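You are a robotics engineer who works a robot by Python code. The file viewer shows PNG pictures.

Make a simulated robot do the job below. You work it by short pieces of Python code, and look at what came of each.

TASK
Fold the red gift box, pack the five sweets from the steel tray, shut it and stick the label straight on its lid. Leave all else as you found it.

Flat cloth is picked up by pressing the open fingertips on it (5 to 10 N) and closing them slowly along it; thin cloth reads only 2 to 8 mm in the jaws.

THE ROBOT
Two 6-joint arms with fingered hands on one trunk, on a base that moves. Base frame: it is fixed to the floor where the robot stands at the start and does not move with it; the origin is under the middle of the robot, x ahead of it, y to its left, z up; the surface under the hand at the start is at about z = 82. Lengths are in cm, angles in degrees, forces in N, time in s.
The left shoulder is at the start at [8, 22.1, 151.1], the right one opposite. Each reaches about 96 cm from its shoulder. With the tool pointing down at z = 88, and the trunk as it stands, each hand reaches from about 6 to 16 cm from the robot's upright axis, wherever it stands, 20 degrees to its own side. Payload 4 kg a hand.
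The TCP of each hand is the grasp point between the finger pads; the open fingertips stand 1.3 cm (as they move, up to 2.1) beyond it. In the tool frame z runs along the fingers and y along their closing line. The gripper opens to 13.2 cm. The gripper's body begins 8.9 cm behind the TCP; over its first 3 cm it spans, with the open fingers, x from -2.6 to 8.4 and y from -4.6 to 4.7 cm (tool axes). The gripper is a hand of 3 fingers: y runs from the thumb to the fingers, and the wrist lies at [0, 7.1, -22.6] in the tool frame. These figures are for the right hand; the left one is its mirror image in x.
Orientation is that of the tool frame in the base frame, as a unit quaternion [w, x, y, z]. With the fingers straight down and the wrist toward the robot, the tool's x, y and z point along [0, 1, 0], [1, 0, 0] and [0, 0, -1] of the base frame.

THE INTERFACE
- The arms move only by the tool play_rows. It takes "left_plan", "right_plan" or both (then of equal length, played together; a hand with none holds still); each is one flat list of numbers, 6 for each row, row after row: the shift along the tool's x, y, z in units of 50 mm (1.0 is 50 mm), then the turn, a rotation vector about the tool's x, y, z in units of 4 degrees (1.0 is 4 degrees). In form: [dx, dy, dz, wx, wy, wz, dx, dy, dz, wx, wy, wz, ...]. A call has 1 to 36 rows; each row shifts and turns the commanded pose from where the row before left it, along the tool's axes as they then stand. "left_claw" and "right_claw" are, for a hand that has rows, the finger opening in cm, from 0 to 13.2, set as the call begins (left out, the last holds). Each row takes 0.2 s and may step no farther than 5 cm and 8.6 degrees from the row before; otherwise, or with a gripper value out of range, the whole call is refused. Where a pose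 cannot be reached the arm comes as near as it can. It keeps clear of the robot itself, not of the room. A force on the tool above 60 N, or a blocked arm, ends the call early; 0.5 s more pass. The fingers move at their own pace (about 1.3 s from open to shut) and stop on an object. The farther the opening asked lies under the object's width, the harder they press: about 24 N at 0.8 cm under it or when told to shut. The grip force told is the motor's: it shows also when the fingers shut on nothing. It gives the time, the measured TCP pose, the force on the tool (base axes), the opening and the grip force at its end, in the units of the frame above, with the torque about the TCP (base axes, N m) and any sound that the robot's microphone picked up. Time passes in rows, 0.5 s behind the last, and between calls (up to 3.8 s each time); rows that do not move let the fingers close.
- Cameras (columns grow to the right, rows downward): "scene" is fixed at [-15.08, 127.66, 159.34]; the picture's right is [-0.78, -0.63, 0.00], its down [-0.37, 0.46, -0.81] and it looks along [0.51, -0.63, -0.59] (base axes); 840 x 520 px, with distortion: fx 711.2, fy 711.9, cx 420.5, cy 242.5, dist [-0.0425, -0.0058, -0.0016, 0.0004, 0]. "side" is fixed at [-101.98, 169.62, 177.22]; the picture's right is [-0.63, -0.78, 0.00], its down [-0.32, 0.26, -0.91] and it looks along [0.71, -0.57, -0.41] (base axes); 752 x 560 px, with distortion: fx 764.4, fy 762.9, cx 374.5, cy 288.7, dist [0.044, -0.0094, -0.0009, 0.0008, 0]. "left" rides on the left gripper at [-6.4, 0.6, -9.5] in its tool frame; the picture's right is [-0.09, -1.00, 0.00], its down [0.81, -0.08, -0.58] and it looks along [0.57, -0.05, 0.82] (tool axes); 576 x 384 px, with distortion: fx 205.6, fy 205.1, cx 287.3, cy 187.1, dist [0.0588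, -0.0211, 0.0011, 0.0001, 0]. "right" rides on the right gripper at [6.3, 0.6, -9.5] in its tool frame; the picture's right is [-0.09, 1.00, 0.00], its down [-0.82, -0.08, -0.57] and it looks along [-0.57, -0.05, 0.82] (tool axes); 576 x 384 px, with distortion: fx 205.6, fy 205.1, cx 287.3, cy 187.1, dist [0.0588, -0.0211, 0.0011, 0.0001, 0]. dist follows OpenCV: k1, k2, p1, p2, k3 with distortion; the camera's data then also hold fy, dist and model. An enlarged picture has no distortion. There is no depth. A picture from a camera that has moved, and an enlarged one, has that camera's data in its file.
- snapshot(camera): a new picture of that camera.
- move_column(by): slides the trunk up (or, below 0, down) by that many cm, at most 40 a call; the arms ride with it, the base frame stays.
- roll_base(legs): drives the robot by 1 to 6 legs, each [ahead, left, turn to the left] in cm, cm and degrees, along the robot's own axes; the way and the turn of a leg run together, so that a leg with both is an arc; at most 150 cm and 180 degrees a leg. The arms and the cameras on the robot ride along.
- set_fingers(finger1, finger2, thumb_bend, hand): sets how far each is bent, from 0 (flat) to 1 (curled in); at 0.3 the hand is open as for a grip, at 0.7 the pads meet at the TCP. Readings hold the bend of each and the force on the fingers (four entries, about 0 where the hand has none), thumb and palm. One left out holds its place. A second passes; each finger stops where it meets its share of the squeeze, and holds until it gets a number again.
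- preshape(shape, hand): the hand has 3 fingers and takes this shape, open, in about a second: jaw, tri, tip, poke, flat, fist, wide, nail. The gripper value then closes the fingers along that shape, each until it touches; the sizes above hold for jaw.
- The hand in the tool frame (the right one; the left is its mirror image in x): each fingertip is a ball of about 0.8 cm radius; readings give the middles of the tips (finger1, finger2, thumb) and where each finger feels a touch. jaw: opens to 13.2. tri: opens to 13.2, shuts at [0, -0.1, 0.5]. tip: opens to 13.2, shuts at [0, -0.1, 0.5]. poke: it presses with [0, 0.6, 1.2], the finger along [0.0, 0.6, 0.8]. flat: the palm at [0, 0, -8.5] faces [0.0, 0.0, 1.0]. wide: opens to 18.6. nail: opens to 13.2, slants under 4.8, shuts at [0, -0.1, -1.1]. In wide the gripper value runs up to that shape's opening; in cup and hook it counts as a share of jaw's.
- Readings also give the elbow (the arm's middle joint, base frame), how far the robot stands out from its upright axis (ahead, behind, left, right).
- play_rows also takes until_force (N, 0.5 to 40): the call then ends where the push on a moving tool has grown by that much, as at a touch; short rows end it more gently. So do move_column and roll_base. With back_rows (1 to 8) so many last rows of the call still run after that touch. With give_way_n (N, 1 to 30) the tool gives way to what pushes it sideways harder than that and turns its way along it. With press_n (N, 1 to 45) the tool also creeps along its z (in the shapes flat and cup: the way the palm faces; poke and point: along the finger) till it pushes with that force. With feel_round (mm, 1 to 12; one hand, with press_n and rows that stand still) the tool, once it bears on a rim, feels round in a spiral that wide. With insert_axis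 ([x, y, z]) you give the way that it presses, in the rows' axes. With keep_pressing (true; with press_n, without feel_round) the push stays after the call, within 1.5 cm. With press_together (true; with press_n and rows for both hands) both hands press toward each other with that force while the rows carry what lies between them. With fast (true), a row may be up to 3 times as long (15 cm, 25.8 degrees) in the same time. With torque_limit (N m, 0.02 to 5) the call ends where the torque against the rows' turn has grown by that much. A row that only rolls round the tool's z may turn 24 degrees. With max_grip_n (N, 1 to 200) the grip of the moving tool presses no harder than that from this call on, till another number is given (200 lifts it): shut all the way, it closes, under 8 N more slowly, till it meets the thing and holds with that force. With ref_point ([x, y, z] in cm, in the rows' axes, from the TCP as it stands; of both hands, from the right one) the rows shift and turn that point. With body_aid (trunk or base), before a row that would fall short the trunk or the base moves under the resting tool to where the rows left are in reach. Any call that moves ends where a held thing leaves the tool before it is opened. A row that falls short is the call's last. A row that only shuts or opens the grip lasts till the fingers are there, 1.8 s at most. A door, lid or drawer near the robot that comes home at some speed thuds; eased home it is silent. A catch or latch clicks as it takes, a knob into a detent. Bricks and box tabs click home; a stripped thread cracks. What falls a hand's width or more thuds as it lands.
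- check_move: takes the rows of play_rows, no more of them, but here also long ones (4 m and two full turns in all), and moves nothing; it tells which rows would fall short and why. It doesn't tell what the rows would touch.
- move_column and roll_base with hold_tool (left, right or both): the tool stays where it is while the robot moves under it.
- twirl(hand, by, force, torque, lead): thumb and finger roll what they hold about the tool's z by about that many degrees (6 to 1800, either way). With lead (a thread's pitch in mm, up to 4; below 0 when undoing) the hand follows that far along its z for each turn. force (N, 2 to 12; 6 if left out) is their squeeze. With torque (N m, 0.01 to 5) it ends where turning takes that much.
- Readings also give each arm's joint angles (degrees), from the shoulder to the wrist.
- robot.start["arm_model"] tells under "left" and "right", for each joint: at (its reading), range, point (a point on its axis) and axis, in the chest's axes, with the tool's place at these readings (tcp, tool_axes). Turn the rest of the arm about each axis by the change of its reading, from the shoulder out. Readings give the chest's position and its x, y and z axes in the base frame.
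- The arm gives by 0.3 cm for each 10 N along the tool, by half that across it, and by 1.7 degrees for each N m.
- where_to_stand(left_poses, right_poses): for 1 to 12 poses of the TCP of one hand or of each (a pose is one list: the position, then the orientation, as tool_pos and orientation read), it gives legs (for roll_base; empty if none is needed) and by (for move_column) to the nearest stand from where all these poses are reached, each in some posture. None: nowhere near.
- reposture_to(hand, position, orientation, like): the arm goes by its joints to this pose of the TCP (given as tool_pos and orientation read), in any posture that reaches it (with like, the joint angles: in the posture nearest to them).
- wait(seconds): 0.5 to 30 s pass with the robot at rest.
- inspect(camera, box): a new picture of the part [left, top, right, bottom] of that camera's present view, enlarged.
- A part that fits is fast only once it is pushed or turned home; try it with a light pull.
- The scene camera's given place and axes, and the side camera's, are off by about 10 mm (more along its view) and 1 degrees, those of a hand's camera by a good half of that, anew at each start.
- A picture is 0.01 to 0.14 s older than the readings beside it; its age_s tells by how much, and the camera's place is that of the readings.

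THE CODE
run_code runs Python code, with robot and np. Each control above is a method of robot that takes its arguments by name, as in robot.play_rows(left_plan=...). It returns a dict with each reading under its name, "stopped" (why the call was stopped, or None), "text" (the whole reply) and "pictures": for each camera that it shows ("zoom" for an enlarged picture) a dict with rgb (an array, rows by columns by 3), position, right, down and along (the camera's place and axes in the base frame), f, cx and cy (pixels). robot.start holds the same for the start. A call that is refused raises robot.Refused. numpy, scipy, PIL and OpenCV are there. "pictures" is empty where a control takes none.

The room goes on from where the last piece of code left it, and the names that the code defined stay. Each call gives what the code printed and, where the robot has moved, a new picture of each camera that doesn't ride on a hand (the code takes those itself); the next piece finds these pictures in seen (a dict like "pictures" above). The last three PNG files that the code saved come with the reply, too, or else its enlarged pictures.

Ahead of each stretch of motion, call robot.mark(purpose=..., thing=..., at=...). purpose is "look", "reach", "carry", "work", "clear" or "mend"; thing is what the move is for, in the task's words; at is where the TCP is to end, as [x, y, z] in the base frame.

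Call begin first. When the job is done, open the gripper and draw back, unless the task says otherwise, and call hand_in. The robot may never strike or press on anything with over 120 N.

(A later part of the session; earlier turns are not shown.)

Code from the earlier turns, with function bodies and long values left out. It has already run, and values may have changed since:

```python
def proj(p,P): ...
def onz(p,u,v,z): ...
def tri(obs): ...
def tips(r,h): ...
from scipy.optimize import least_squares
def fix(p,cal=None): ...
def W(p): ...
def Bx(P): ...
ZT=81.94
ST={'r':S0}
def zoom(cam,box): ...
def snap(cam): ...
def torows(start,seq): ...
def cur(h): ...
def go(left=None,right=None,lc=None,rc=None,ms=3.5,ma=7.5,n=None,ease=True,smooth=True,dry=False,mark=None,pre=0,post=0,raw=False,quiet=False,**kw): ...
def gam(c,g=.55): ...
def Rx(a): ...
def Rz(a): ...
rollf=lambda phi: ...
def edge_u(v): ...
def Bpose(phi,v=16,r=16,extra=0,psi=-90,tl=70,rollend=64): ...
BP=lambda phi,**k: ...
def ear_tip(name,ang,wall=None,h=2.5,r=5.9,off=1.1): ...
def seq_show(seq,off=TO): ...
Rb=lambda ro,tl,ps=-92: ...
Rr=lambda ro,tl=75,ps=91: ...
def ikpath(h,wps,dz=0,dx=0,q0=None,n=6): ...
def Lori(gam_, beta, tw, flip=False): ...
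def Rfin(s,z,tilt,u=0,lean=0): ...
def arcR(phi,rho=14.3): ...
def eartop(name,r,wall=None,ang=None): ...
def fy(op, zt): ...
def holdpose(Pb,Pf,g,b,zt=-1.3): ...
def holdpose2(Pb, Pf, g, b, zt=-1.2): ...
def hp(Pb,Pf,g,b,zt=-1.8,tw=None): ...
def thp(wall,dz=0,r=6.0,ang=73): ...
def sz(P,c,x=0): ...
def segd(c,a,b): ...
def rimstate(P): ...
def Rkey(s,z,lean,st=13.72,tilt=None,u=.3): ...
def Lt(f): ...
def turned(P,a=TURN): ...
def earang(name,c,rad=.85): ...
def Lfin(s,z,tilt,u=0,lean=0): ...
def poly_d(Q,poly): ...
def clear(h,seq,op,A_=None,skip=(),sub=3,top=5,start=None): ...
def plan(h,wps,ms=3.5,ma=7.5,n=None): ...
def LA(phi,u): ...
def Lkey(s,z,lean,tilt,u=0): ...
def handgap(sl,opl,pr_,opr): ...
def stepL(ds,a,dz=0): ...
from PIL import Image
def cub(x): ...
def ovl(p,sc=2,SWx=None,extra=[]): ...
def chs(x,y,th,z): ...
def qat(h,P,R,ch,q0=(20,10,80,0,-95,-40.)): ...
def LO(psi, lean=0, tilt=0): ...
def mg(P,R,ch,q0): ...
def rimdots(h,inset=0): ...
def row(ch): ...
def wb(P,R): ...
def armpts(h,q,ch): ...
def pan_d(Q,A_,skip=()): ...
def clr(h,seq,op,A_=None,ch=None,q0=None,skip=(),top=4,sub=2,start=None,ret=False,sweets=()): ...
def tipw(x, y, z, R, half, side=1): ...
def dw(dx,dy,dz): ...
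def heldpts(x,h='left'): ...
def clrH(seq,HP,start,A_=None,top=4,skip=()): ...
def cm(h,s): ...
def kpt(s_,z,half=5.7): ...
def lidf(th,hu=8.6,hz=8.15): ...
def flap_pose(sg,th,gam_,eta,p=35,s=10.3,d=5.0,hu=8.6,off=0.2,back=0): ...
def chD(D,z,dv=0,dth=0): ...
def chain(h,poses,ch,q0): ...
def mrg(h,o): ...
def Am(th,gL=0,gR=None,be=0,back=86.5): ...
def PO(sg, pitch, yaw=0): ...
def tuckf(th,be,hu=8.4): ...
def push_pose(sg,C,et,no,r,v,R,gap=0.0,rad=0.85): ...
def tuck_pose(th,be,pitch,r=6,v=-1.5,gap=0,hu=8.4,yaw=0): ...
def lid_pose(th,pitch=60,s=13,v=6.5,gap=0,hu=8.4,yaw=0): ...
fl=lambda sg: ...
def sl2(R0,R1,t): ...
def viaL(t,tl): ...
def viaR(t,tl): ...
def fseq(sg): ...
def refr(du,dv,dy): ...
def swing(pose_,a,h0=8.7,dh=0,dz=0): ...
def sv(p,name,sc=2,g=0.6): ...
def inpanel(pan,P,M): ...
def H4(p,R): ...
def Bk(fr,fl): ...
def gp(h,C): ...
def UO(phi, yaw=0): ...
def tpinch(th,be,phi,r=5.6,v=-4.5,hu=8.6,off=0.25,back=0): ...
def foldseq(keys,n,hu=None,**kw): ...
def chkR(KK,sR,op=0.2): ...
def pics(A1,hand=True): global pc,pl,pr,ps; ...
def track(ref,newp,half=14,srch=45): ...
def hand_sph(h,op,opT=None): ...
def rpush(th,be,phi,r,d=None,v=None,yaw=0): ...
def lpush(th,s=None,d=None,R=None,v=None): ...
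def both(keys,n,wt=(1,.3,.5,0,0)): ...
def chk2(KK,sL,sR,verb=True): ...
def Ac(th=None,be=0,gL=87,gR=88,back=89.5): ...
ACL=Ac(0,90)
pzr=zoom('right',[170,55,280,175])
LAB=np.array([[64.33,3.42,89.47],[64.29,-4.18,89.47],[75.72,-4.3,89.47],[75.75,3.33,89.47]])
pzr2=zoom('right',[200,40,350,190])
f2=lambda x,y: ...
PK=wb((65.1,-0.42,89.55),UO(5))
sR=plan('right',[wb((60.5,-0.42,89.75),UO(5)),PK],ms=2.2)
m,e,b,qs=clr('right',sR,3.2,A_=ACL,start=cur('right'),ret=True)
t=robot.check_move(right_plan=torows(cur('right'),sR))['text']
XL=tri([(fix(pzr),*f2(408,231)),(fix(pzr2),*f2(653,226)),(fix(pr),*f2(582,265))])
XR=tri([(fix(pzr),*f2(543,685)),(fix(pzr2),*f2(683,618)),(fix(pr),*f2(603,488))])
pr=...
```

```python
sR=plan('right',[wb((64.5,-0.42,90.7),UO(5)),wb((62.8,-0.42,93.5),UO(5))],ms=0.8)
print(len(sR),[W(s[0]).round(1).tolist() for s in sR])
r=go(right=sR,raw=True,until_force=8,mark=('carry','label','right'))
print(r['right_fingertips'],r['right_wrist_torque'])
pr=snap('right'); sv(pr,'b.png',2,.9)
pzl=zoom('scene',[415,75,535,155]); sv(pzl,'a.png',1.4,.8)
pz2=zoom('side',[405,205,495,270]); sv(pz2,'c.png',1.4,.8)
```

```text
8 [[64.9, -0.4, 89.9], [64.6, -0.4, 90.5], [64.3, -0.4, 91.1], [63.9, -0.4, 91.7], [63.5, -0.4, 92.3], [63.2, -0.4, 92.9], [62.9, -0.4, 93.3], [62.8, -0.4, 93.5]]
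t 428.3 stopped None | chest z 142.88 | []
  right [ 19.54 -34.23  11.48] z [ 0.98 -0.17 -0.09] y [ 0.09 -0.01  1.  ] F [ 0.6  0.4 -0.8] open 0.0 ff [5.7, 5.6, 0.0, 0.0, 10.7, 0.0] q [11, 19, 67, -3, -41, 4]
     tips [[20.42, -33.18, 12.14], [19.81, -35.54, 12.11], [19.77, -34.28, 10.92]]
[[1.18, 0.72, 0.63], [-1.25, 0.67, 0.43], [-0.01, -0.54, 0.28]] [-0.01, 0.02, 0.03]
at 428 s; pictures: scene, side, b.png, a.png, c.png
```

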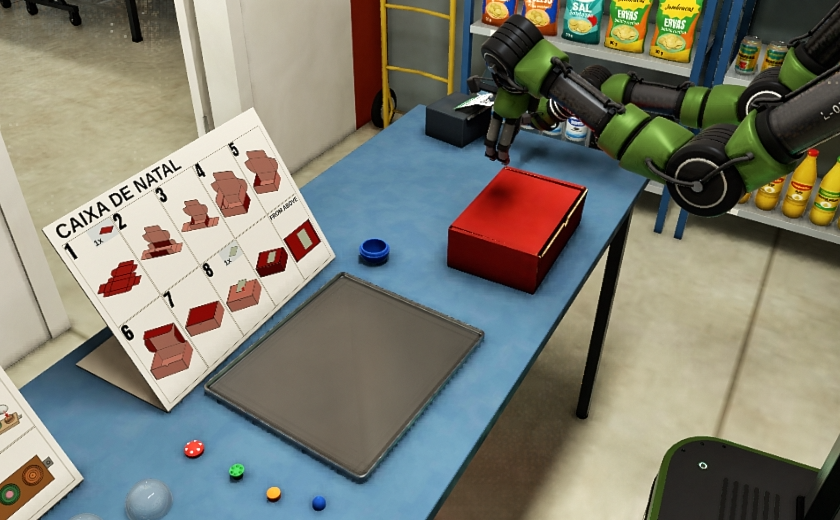

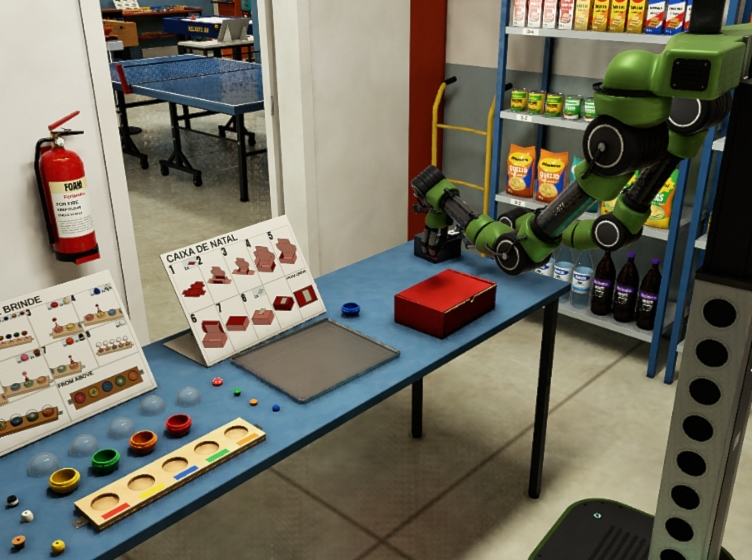

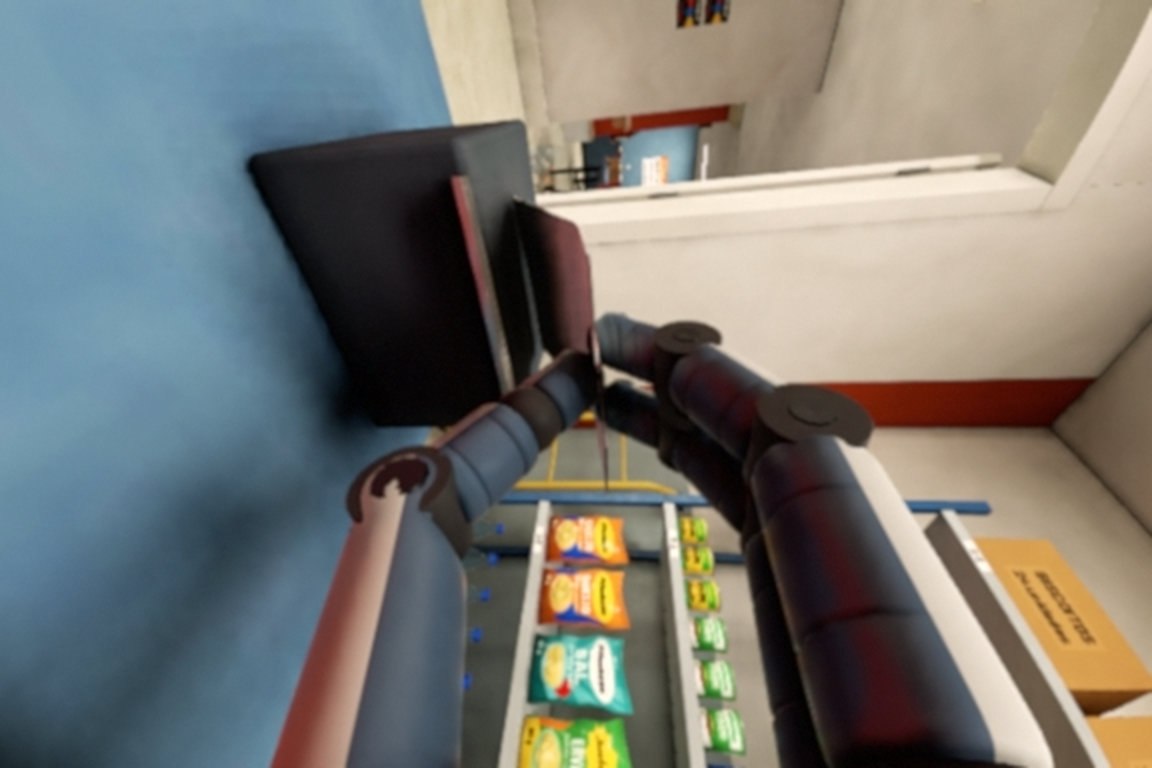

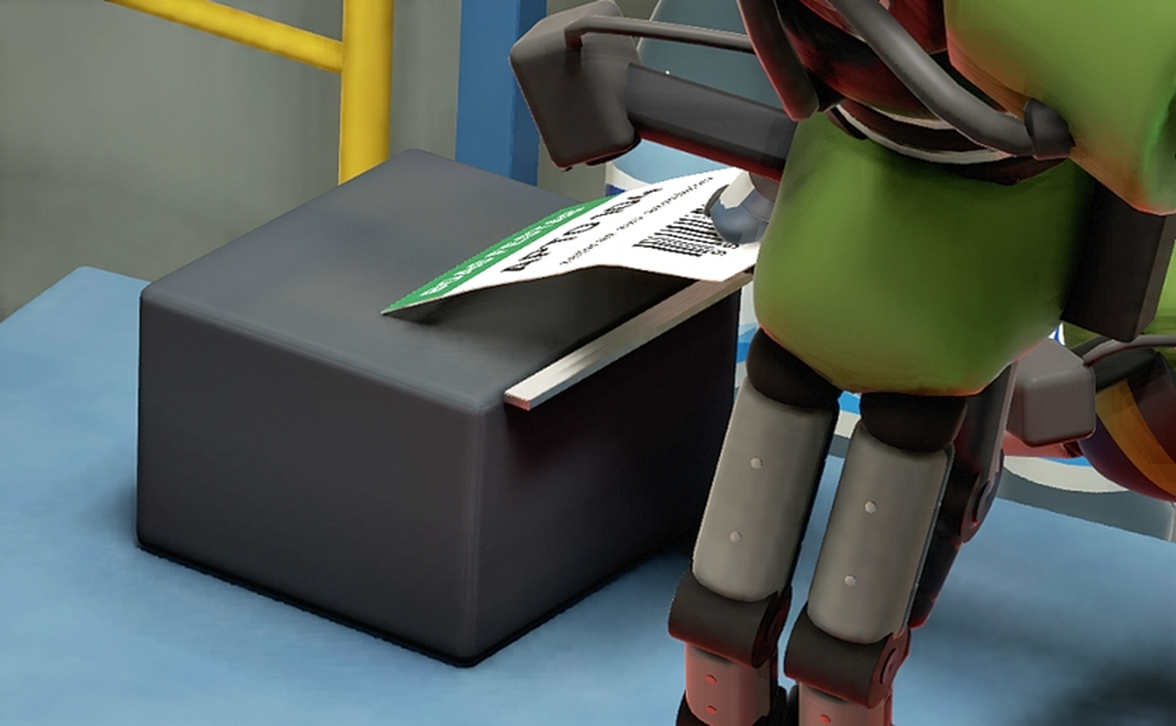

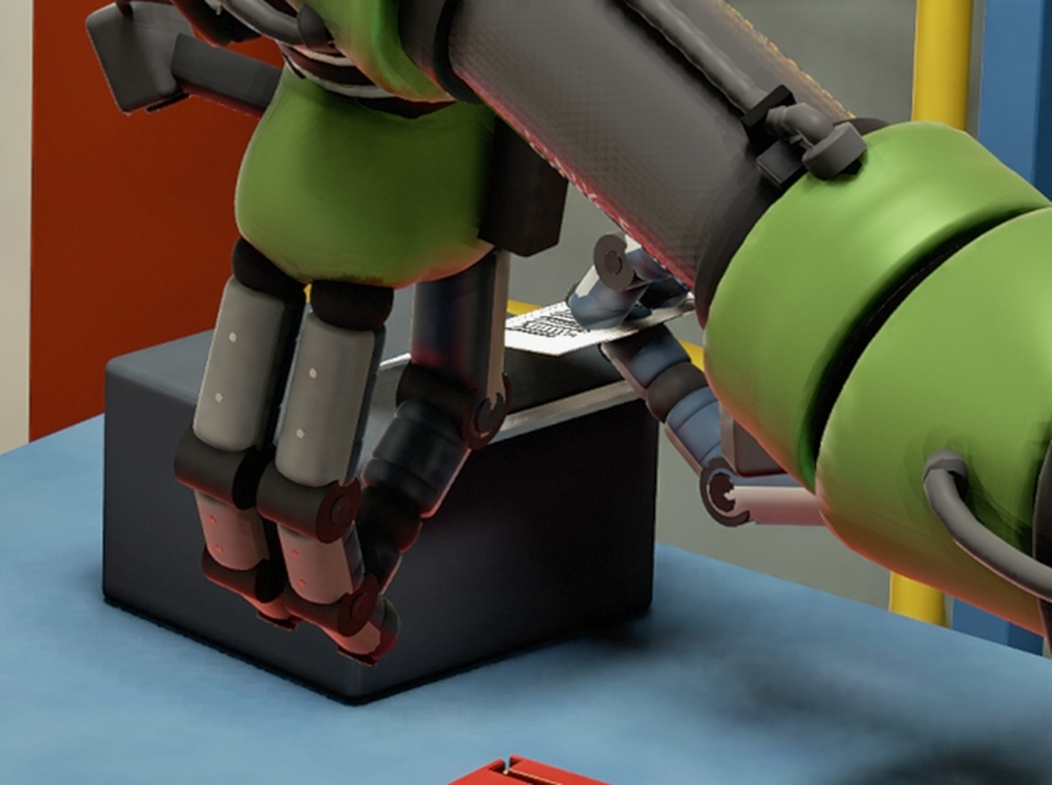

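```python
g=lambda x,y,s:((x+.5)/s-.5,(y+.5)/s-.5)
X=tri([(fix(pzl),*g(382,313,1.4)),(fix(pr),*g(514,198,2))]); print('farL',X)
X=tri([(fix(pzl),*g(724,282,1.4)),(fix(pz2),*g(556,356,1.4)),(fix(pr),*g(591,266,2))]); print('nearL',X)
X=tri([(fix(pzl),*g(600,266,1.4)),(fix(pr),*g(578,224,2))]); print('h1',X)
print(ST['r']['right_tool_pos'])
```

```text
farL (array([72.78584131,  2.50171744, 89.40565448]), [0.08, 0.08])
nearL (array([62.34944045,  3.07183614, 93.46400938]), [0.06, 0.14, 0.15])
h1 (array([65.89949211,  3.02699236, 92.89228386]), [0.1, 0.1])
[62.52, -0.6, 93.42]
at 428 s; pictures: none, as the robot has not moved
```

```python
wr=[wb((60.5,-0.3,99.5),UO(5)),wb((50,7,102.5),UO(5,3)),(np.array([-3.5,-9,20.]),UO(5,-1)),(np.array([-4.6,0,19.]),UO(5))]
sR=plan('right',wr,ms=3.0); n=len(sR)
pL,RL=cur('left')
sL=plan('left',[(np.array([6.0,0,22.5]),PO(1,82))],n=8); sL=sL+[sL[-1]]*(n-8)
m,e,b,qs=clr('right',sR,0,A_=ACL,start=cur('right'),ret=True); print(n,m,e,b,qs[-1].round())
m2,e2,b2,qs2=clr('left',sL,0,A_=ACL,ret=True); hg=min(handgap([a],0,b_,0)[0] for a,b_ in zip(sL,sR)); print(m2,e2,b2,hg)
print([s[0].round(1).tolist() for s in sR])
t=robot.check_move(left_plan=torows(cur('left'),sL),right_plan=torows(cur('right'),sR))['text']; print(t[:60])
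if min(m,m2)>3 and max(e,e2)<.1 and b[0][1][0]>2 and hg[0]>3 and t.startswith('every row'):
    r=go(left=sL,right=sR,raw=True,post=2,mark=('carry','label','right'))
    pl=snap('left'); pr=snap('right'); ps=zoom('side',[385,200,525,350]); pc=zoom('scene',[430,100,630,310])
    sv(pl,'b.png',2,.9); sv(ps,'a.png',1.8,.8); sv(pc,'c.png',1.8,.8)
```

```text
18 11.7298456489879 0.007361143642397896 [('lid', (5.7, 'tprox', 17.5)), ('front', (5.8, 'tprox', 17.5)), ('tuck', (5.8, 'tprox', 17.5)), ('inR', (6.5, 'tprox', 12.5))] [-41.  -4. 108. -32. -72.  46.]
18.85929572933641 0.002889655539375637 [('lid', (8.1, 'ftip', 0.0)), ('back', (8.8, 'ftip', 0.0)), ('inR', (12.8, 'tmid', 0.0)), ('dustR', (12.9, 'tmid', 0.0))] (7.4, 'ftip', 'ftip')
[[19.5, -34.1, 13.0], [18.6, -33.9, 15.8], [16.9, -33.3, 18.1], [14.8, -31.5, 19.2], [12.7, -29.5, 19.9], [10.8, -27.3, 20.3], [8.8, -25.1, 20.6], [6.8, -22.9, 20.5], [4.7, -20.8, 20.5], [2.6, -18.6, 20.5], [0.6, -16.4, 20.4], [-1.2, -14.1, 20.3], [-2.7, -11.5, 20.1], [-3.6, -8.7, 20.0], [-4.1, -5.7, 19.7], [-4.5, -2.8, 19.4], [-4.6, -0.9, 19.1], [-4.6, 0.0, 19.0]]
every row is in reach
left fingertips at the last pose, as n
t 432.9 stopped None | chest z 142.95 | []
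  left [ 5.92  0.31 22.52] z [ 0.14 -0.01 -0.99] y [ 0.    1.   -0.01] F [-0.6 -0.1 -0.1] open 0.01 ff [0.1, 0.0, 0.1, 0.0, 0.1, 0.1] q [-16, 38, 78, 38, -96, 110]
     tips [[7.1, 0.73, 22.26], [4.74, 0.49, 21.86], [5.96, 0.05, 22.35]]
  right [-4.53 -0.06 19.03] z [ 1.    0.   -0.09] y [ 0.09 -0.    1.  ] F [ 0.1 -0.2 -0.2] open 0.0 ff [5.7, 5.9, 0.1, 0.0, 10.9, 0.0] q [-41, -4, 109, -32, -72, 46]
     tips [[-3.86, 1.22, 19.59], [-4.04, -1.32, 19.66], [-4.24, -0.07, 18.42]]
at 433 s; pictures: scene, side, b.png, a.png, c.png
```

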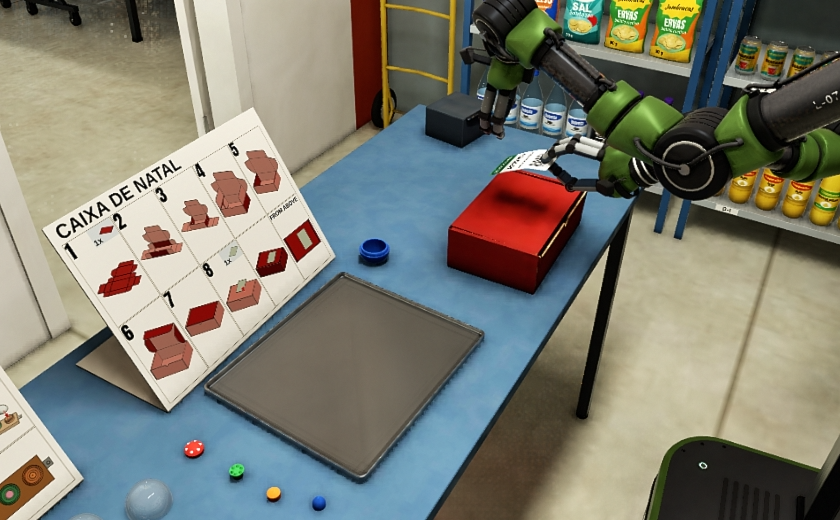

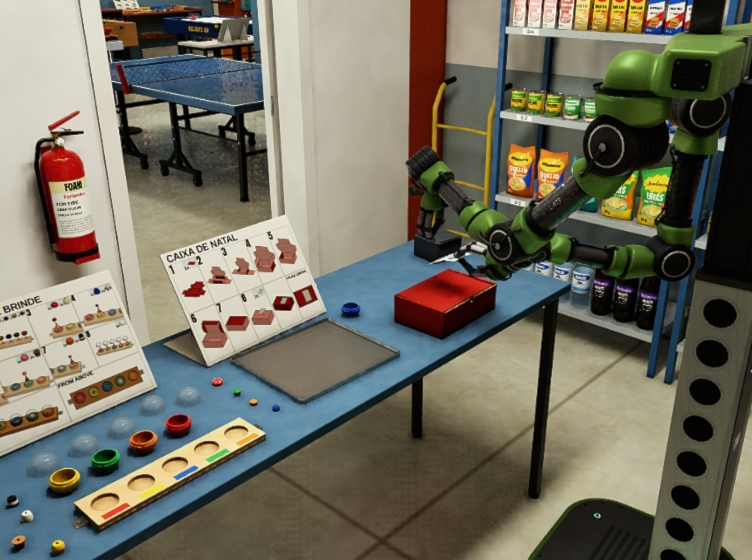

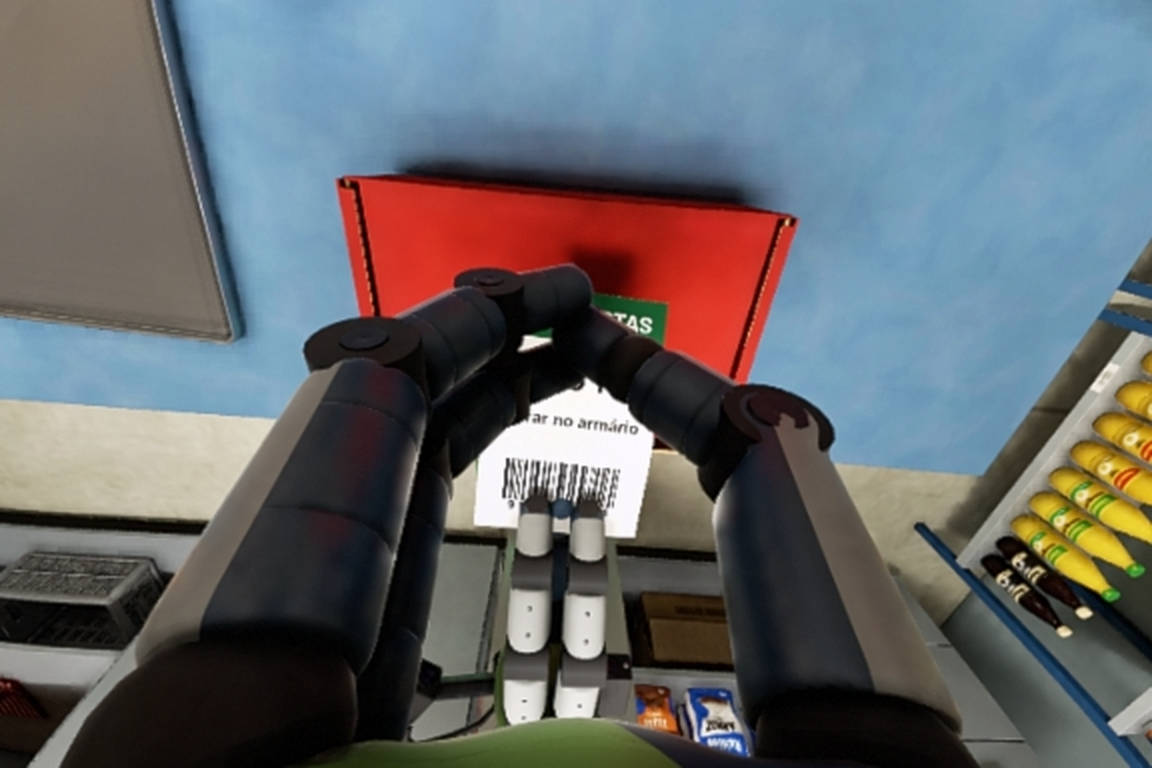

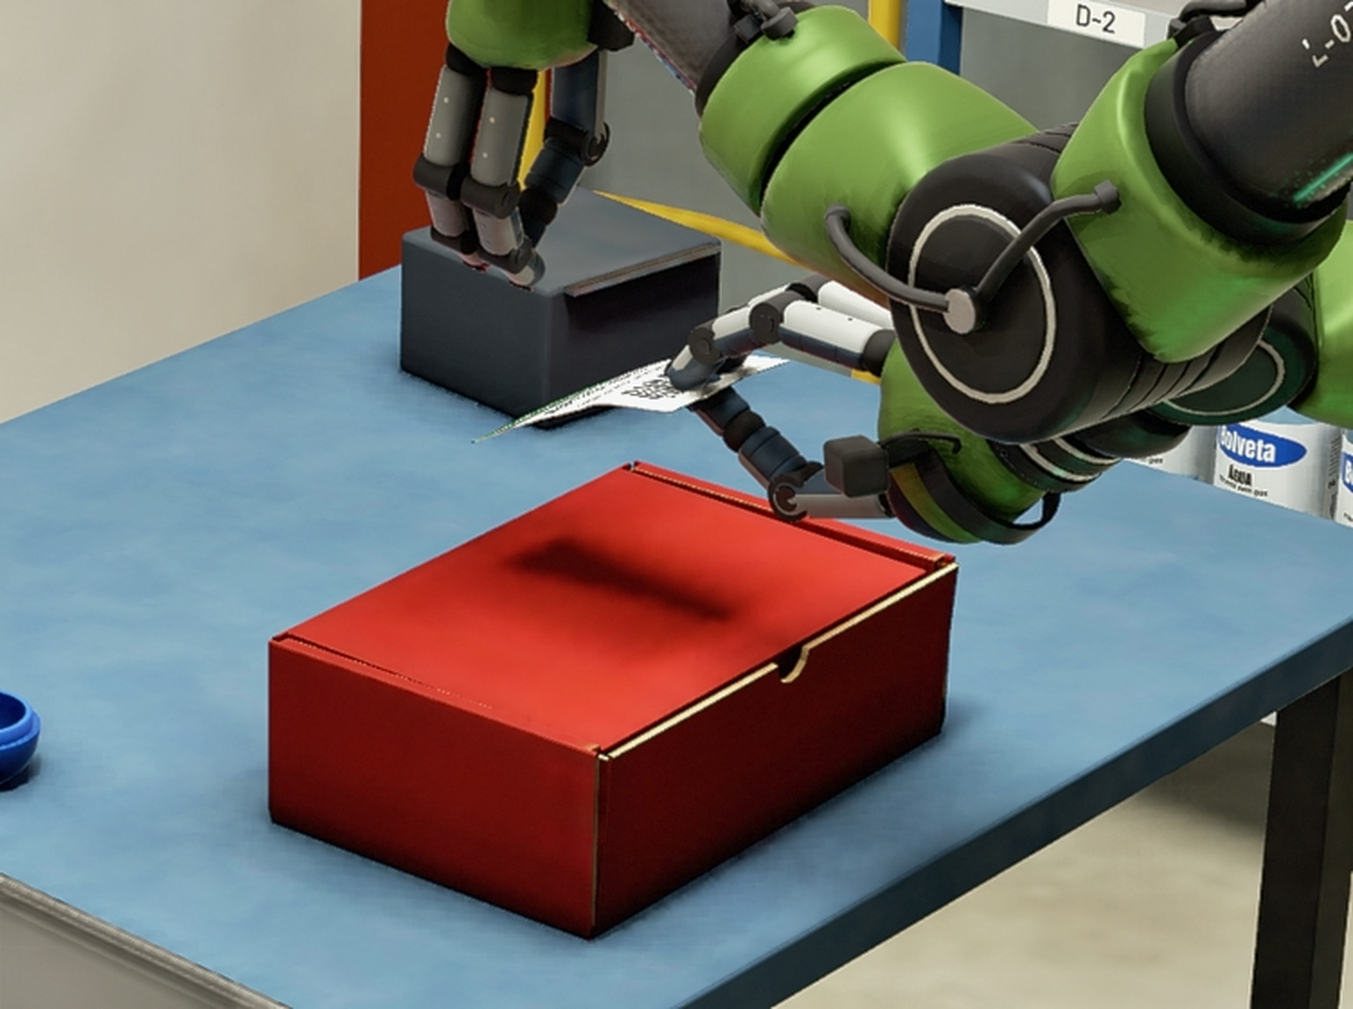

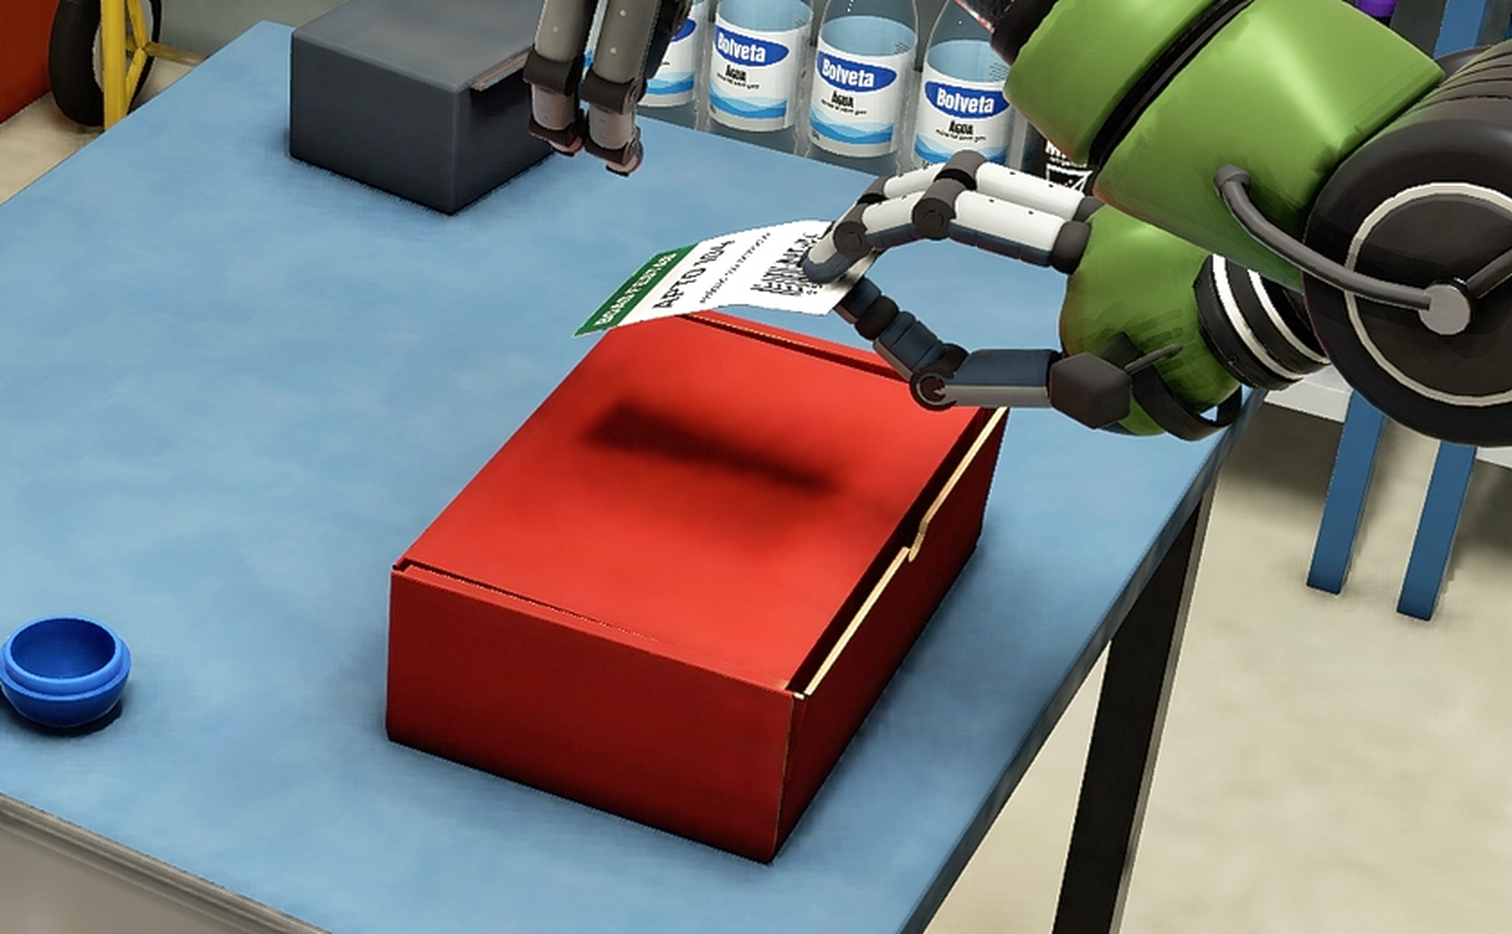

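```python
zc=zoom('scene',[440,135,600,265]); sv(zc,'c.png',1.8,.85)
zs=zoom('side',[390,235,505,320]); sv(zs,'a.png',1.8,.85)
zl=zoom('left',[150,75,420,285]); 
im1=Image.fromarray(gam(zl,.9)).resize((1152,768),Image.LANCZOS); im2=Image.fromarray(gam(pr,.8)).resize((1152,768),Image.LANCZOS)
Image.fromarray(np.vstack([np.array(im1),np.array(im2)])).save('b.png')
```

```text
at 433 s; pictures: c.png, a.png, b.png
```

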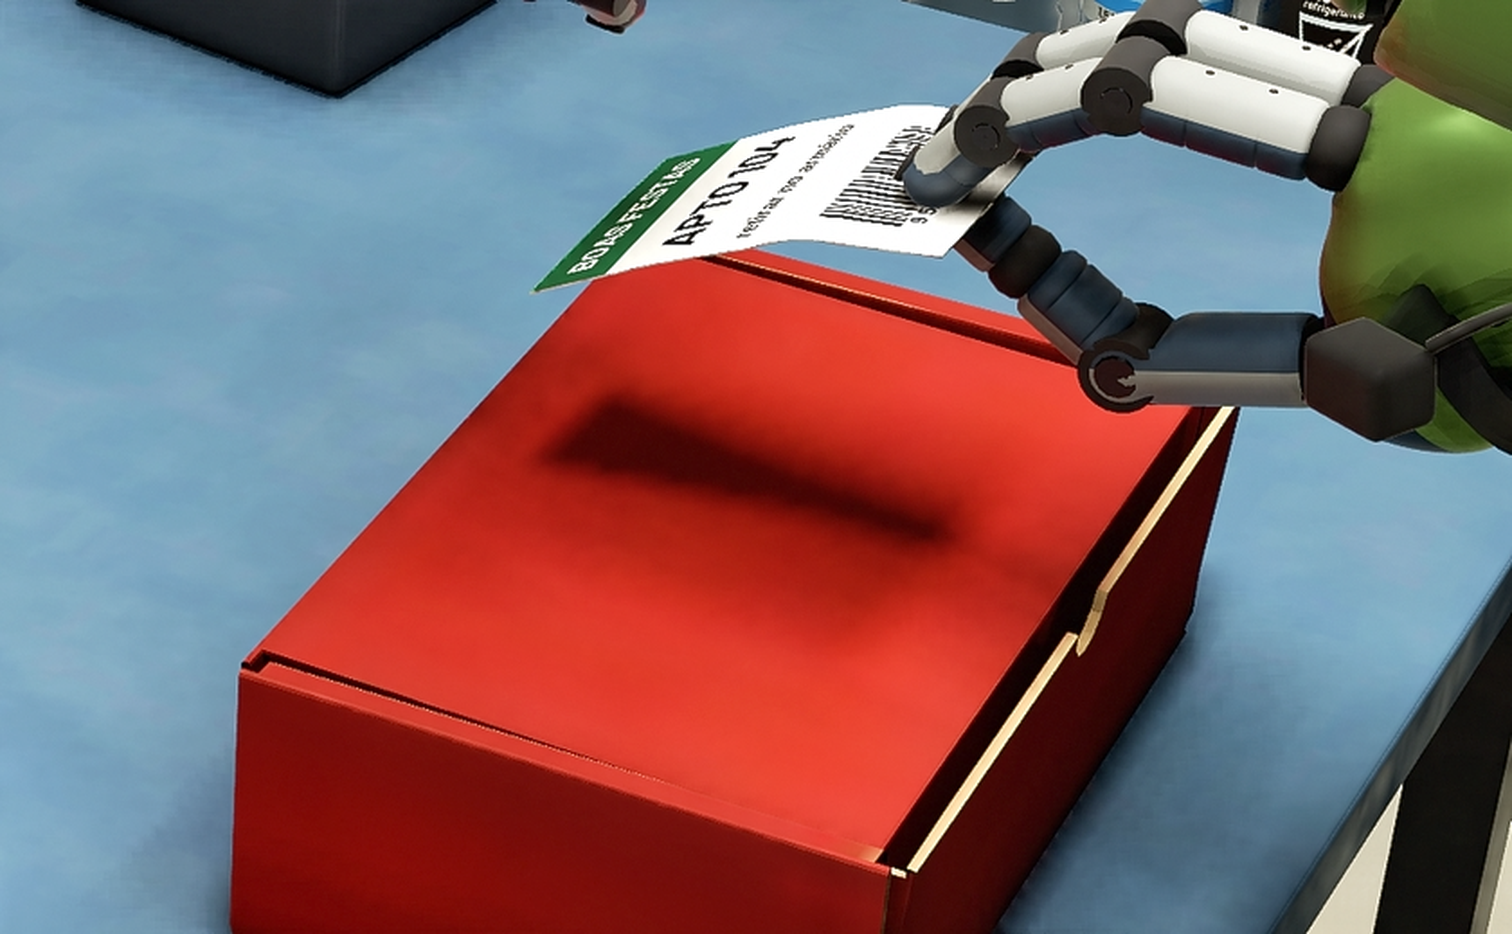

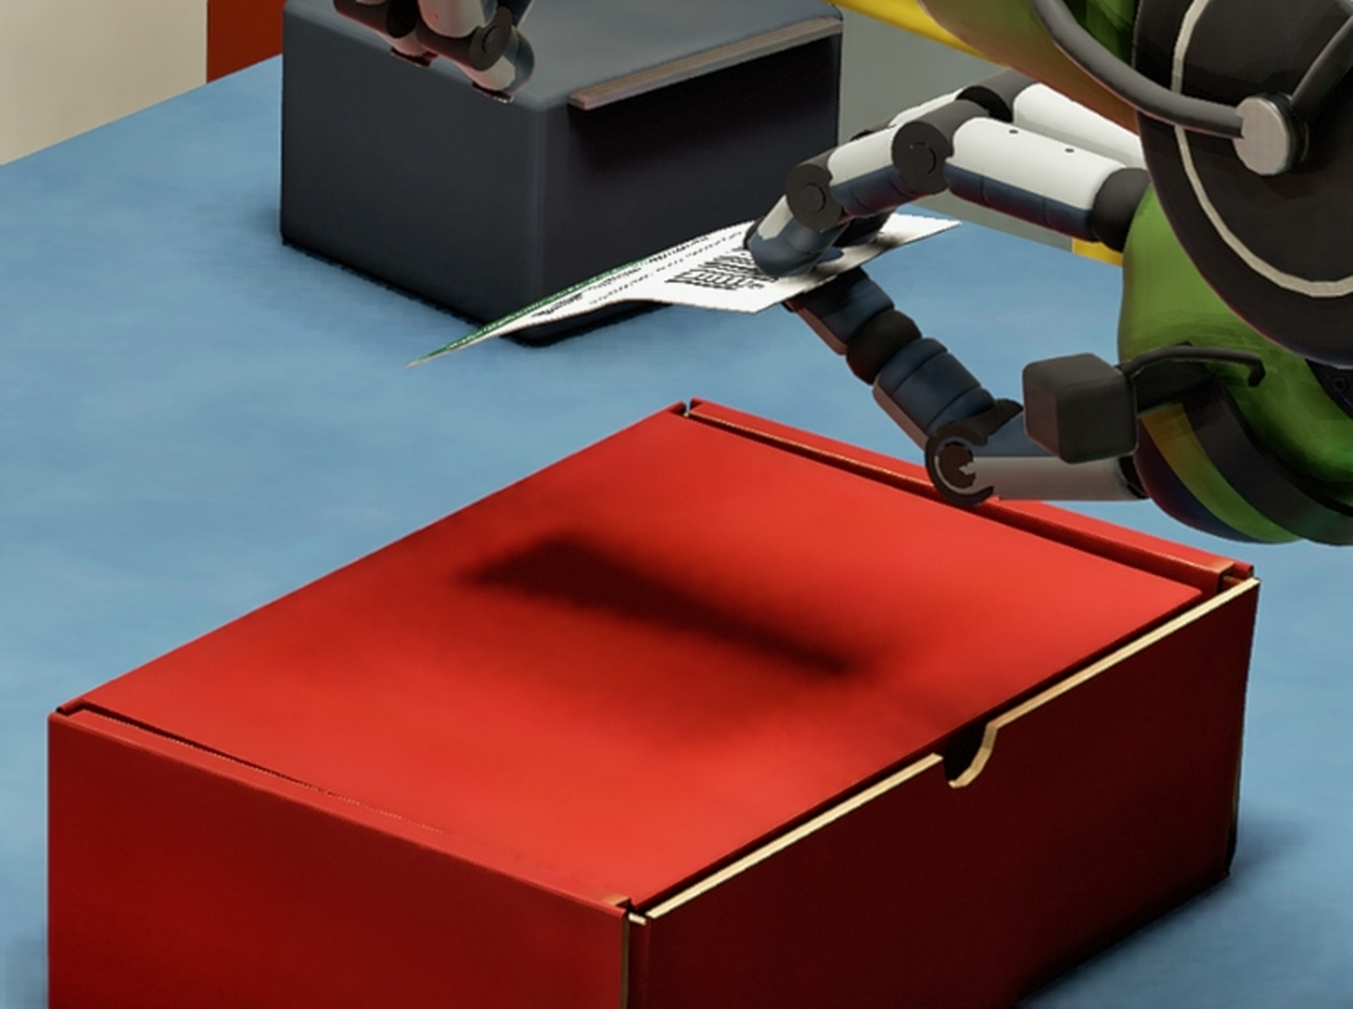

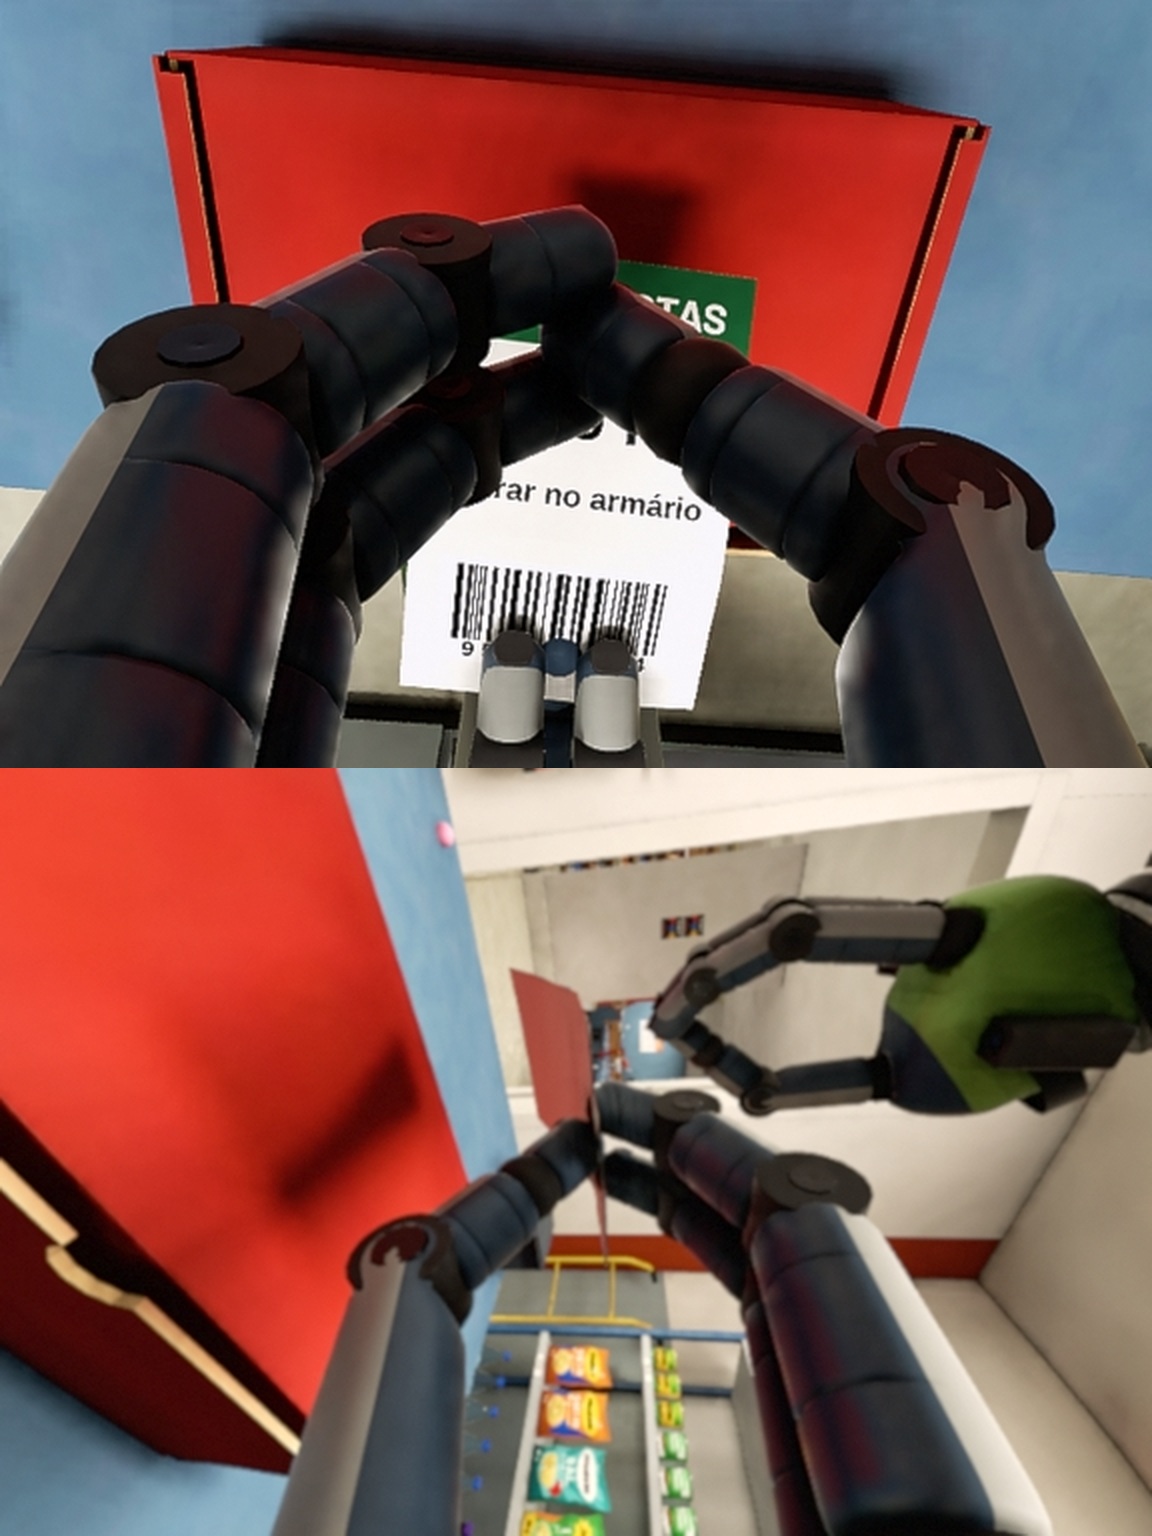

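```python
def T(*o):
    X,e=tri([(fix(p),*g(x,y,s)) for p,x,y,s in o]); return Bx(X).round(2),e
pts={'farL':[(zc,530,293,1.8),(zs,408,366,1.8),(pr,511,201,2)],'farR':[(zc,668,156,1.8),(zl,758,279,2),(pr,540,351,2)],
'nearL':[(zc,942,257,1.8),(zs,757,313,1.8),(zl,400,684,2),(pr,591,265,2)],'nearR':[(zs,960,222,1.8),(zl,694,710,2),(pr,607,490,2)],
'hingeL':[(zc,790,240,1.8),(zs,635,299,1.8),(pr,577,224,2)],
'lidBL':[(zc,257,649,1.8),(zs,78,699,1.8),(zl,189,58,2)],'lidBR':[(zs,684,411,1.8),(zl,955,125,2)],
'rimBL':[(zc,240,671,1.8),(zs,49,716,1.8),(zl,153,57,2)],'rimBR':[(zs,693,400,1.8),(zl,992,127,2)],'rimFL':[(zc,890,868,1.8),(zs,626,910,1.8)]}
for k,o in pts.items(): print(k,*T(*o), '| fixed only',T(*o[:2])[0] if o[1][0] is zs else '')
def oz(p,x,y,s,z): return Bx(onz(fix(p),*g(x,y,s),ZT+z)).round(2)
print('lid back edge scene',oz(zc,257,649,1.8,8.3),oz(zc,594,281,1.8,8.3))
print('lid front edge scene',oz(zc,887,846,1.8,8.05),oz(zc,1181,410,1.8,8.05))
print('lid back edge side',oz(zs,78,699,1.8,8.3),oz(zs,672,404,1.8,8.3))
print('lid front edge side',oz(zs,634,903,1.8,8.05),oz(zs,1200,592,1.8,8.05))
print('lid back L cam',oz(zl,189,58,2,8.3),oz(zl,955,125,2,8.3),'sides',oz(zl,229,300,2,8.2),oz(zl,866,420,2,8.2))
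print('rim left scene',oz(zc,240,671,1.8,8.6),oz(zc,890,868,1.8,8.6),'side',oz(zs,49,716,1.8,8.6),oz(zs,626,910,1.8,8.6),'rim right side',oz(zs,693,400,1.8,8.6),oz(zs,1252,567,1.8,8.6))
print('label near edge L cam',oz(zl,400,684,2,19.1),oz(zl,694,710,2,19.1))
print('barcode top L cam',oz(zl,456,564,2,18.7),oz(zl,668,585,2,18.7))
```

```text
farL [ 5.63  2.84 14.81] [0.12, 0.05, 0.17] | fixed only [ 5.56  2.99 14.79]
farR [ 4.84 -4.41 15.31] [0.21, 0.17, 0.3] | fixed only 
nearL [-5.    3.72 19.22] [0.18, 0.11, 0.16, 0.26] | fixed only [-4.85  3.67 19.07]
nearR [-5.43 -3.65 19.32] [0.07, 0.07, 0.02] | fixed only 
hingeL [-1.16  3.4  18.46] [0.16, 0.11, 0.17] | fixed only [-0.94  3.01 18.15]
lidBL [ 8.18 11.82  8.48] [0.2, 0.07, 0.26] | fixed only [ 8.54 11.51  8.24]
lidBR [  7.99 -11.47   8.4 ] [0.16, 0.16] | fixed only 
rimBL [ 8.13 12.88  8.44] [0.19, 0.11, 0.28] | fixed only [ 8.47 12.61  8.24]
rimBR [  8.18 -12.45   8.43] [0.05, 0.05] | fixed only 
rimFL [-8.16 12.54  8.35] [0.01, 0.01] | fixed only [-8.16 12.54  8.35]
lid back edge scene [ 8.5 11.6  8.3] [ 8.51 -8.95  8.3 ]
lid front edge scene [-7.67 11.37  8.05] [ -7.47 -10.78   8.05]
lid back edge side [ 8.47 11.58  8.3 ] [  8.61 -12.07   8.3 ]
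lid front edge side [-7.7  11.6   8.05] [ -7.73 -11.22   8.05]
lid back L cam [ 7.93 11.78  8.3 ] [  8.09 -11.39   8.3 ] sides [ 0.44 11.6   8.2 ] [ -2.4  -11.39   8.2 ]
rim left scene [ 8.25 13.05  8.6 ] [-8.25 12.88  8.6 ] side [ 7.94 13.27  8.6 ] [-8.45 12.94  8.6 ] rim right side [  7.94 -12.03   8.6 ] [ -8.53 -12.22   8.6 ]
label near edge L cam [-5.34  3.86 19.1 ] [-5.77 -3.77 19.1 ]
barcode top L cam [-1.7   2.54 18.7 ] [-1.97 -2.59 18.7 ]
at 433 s; pictures: none, as the robot has not moved
```

```python
LL,LW=11.43,7.56; SG=LL/3
def Ryd(a): a=np.radians(a); return np.array([[np.cos(a),0,np.sin(a)],[0,1,0],[-np.sin(a),0,np.cos(a)]])
def Rxd(a): a=np.radians(a); return np.array([[1,0,0],[0,np.cos(a),-np.sin(a)],[0,np.sin(a),np.cos(a)]])
def labpts(x):
    N=np.array(x[:3]); R0=Rz(x[3])@Rxd(x[4]); out={}; P=N.copy()
    for nm,a in zip(('near','hinge','h2','far'),(x[5],x[6],x[7],0)):
        out[nm+'L']=P+R0[:,1]*LW/2; out[nm+'R']=P-R0[:,1]*LW/2; P=P+R0@Ryd(a)[:,0]*SG
    return out
def labfit(pts,x0,pri=0.15):
    cams=sorted({id(o[0]) for k in pts for o in pts[k]})
    def res(x):
        P=labpts(x); r_=[]
        for k,os_ in pts.items():
            for p,px,py,s in os_:
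                q=fix(p); Pw=W(P[k]); d=(Pw-q['position'])@q['along']; i=cams.index(id(p))
                e=(proj(q,Pw)-g(px,py,s))*d/q['f']-x[8+2*i:10+2*i]; r_+=list(e/(0.04 if 'hinge' not in k else 0.15))
        return np.r_[r_,x[8:]/pri,(x[7]-x[6]-4)/3]
    o=least_squares(res,np.r_[x0,np.zeros(2*len(cams))],loss='soft_l1',f_scale=2); print(o.x[:8].round(2),'offs',o.x[8:].round(2),'rms',np.sqrt(np.mean(o.fun**2)).round(2)); return o.x[:8]
XLAB=labfit({k:v for k,v in pts.items() if k[:3] not in('lid','rim')},[-5.2,0,19.2,-3.6,0,11,28,32])
print({k:v.round(2).tolist() for k,v in labpts(XLAB).items()})
from scipy.optimize import minimize
a1,a2,a3=XLAB[5:8]
kk=(SG*np.cos(np.radians(a2))*1.5+SG*np.cos(np.radians(a3))*.5)/np.radians(a2-a1); print('k',kk)
def shape(al,hN):
    # al: slope of the held segment; hN: height of the near edge over the lid; frictionless far edge
    h1=hN-SG*np.sin(np.radians(al)); A1_=np.radians(al)
    E=lambda b:.5*kk*((b[0]-A1_)**2+(b[1]-b[0])**2)-SG*(1.5*np.sin(b[0])+.5*np.sin(b[1]))
    o=minimize(E,[A1_*.7,A1_*.5],constraints=[{'type':'ineq','fun':lambda b:h1-SG*(np.sin(b[0])+np.sin(b[1]))},{'type':'ineq','fun':lambda b:h1-SG*np.sin(b[0])}],method='SLSQP')
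    b=o.x; return np.degrees(b).round(1),round(SG*(np.cos(A1_)+np.cos(b[0])+np.cos(b[1])),2),round(h1-SG*(np.sin(b[0])+np.sin(b[1])),2)
for al,hN in ((11,10),(18,10),(18,5.6),(22,5),(28,4.4),(33,3.9),(36,3.6)): print(al,hN,shape(al,hN))
```

```text
[-5.   -0.28 19.06 -2.99 -1.34  6.51 26.74 32.35] offs [ 0.02 -0.02  0.06 -0.01  0.4  -0.41 -0.23 -0.07] rms 1.46
{'nearL': [-4.81, 3.49, 18.97], 'nearR': [-5.2, -4.06, 19.15], 'hingeL': [-1.03, 3.28, 18.54], 'hingeR': [-1.42, -4.26, 18.71], 'h2L': [2.37, 3.07, 16.82], 'h2R': [1.98, -4.48, 17.0], 'farL': [5.58, 2.85, 14.78], 'farR': [5.19, -4.7, 14.96]}
k 19.01637790187048
11 10 (array([30.5, 35.2]), np.float64(10.14), np.float64(5.14))
18 10 (array([36.2, 40.6]), np.float64(9.59), np.float64(4.09))
18 5.6 (array([33.9, 37.1]), np.float64(9.83), np.float64(0.0))
22 5 (array([28.8, 27.1]), np.float64(10.26), np.float64(0.0))
28 4.4 (array([23.8, 16.3]), np.float64(10.51), np.float64(0.0))
33 3.9 (array([20. ,  7.8]), np.float64(10.55), np.float64(0.0))
36 3.6 (array([17.8,  2.9]), np.float64(10.51), np.float64(0.0))
at 433 s; pictures: none, as the robot has not moved
```

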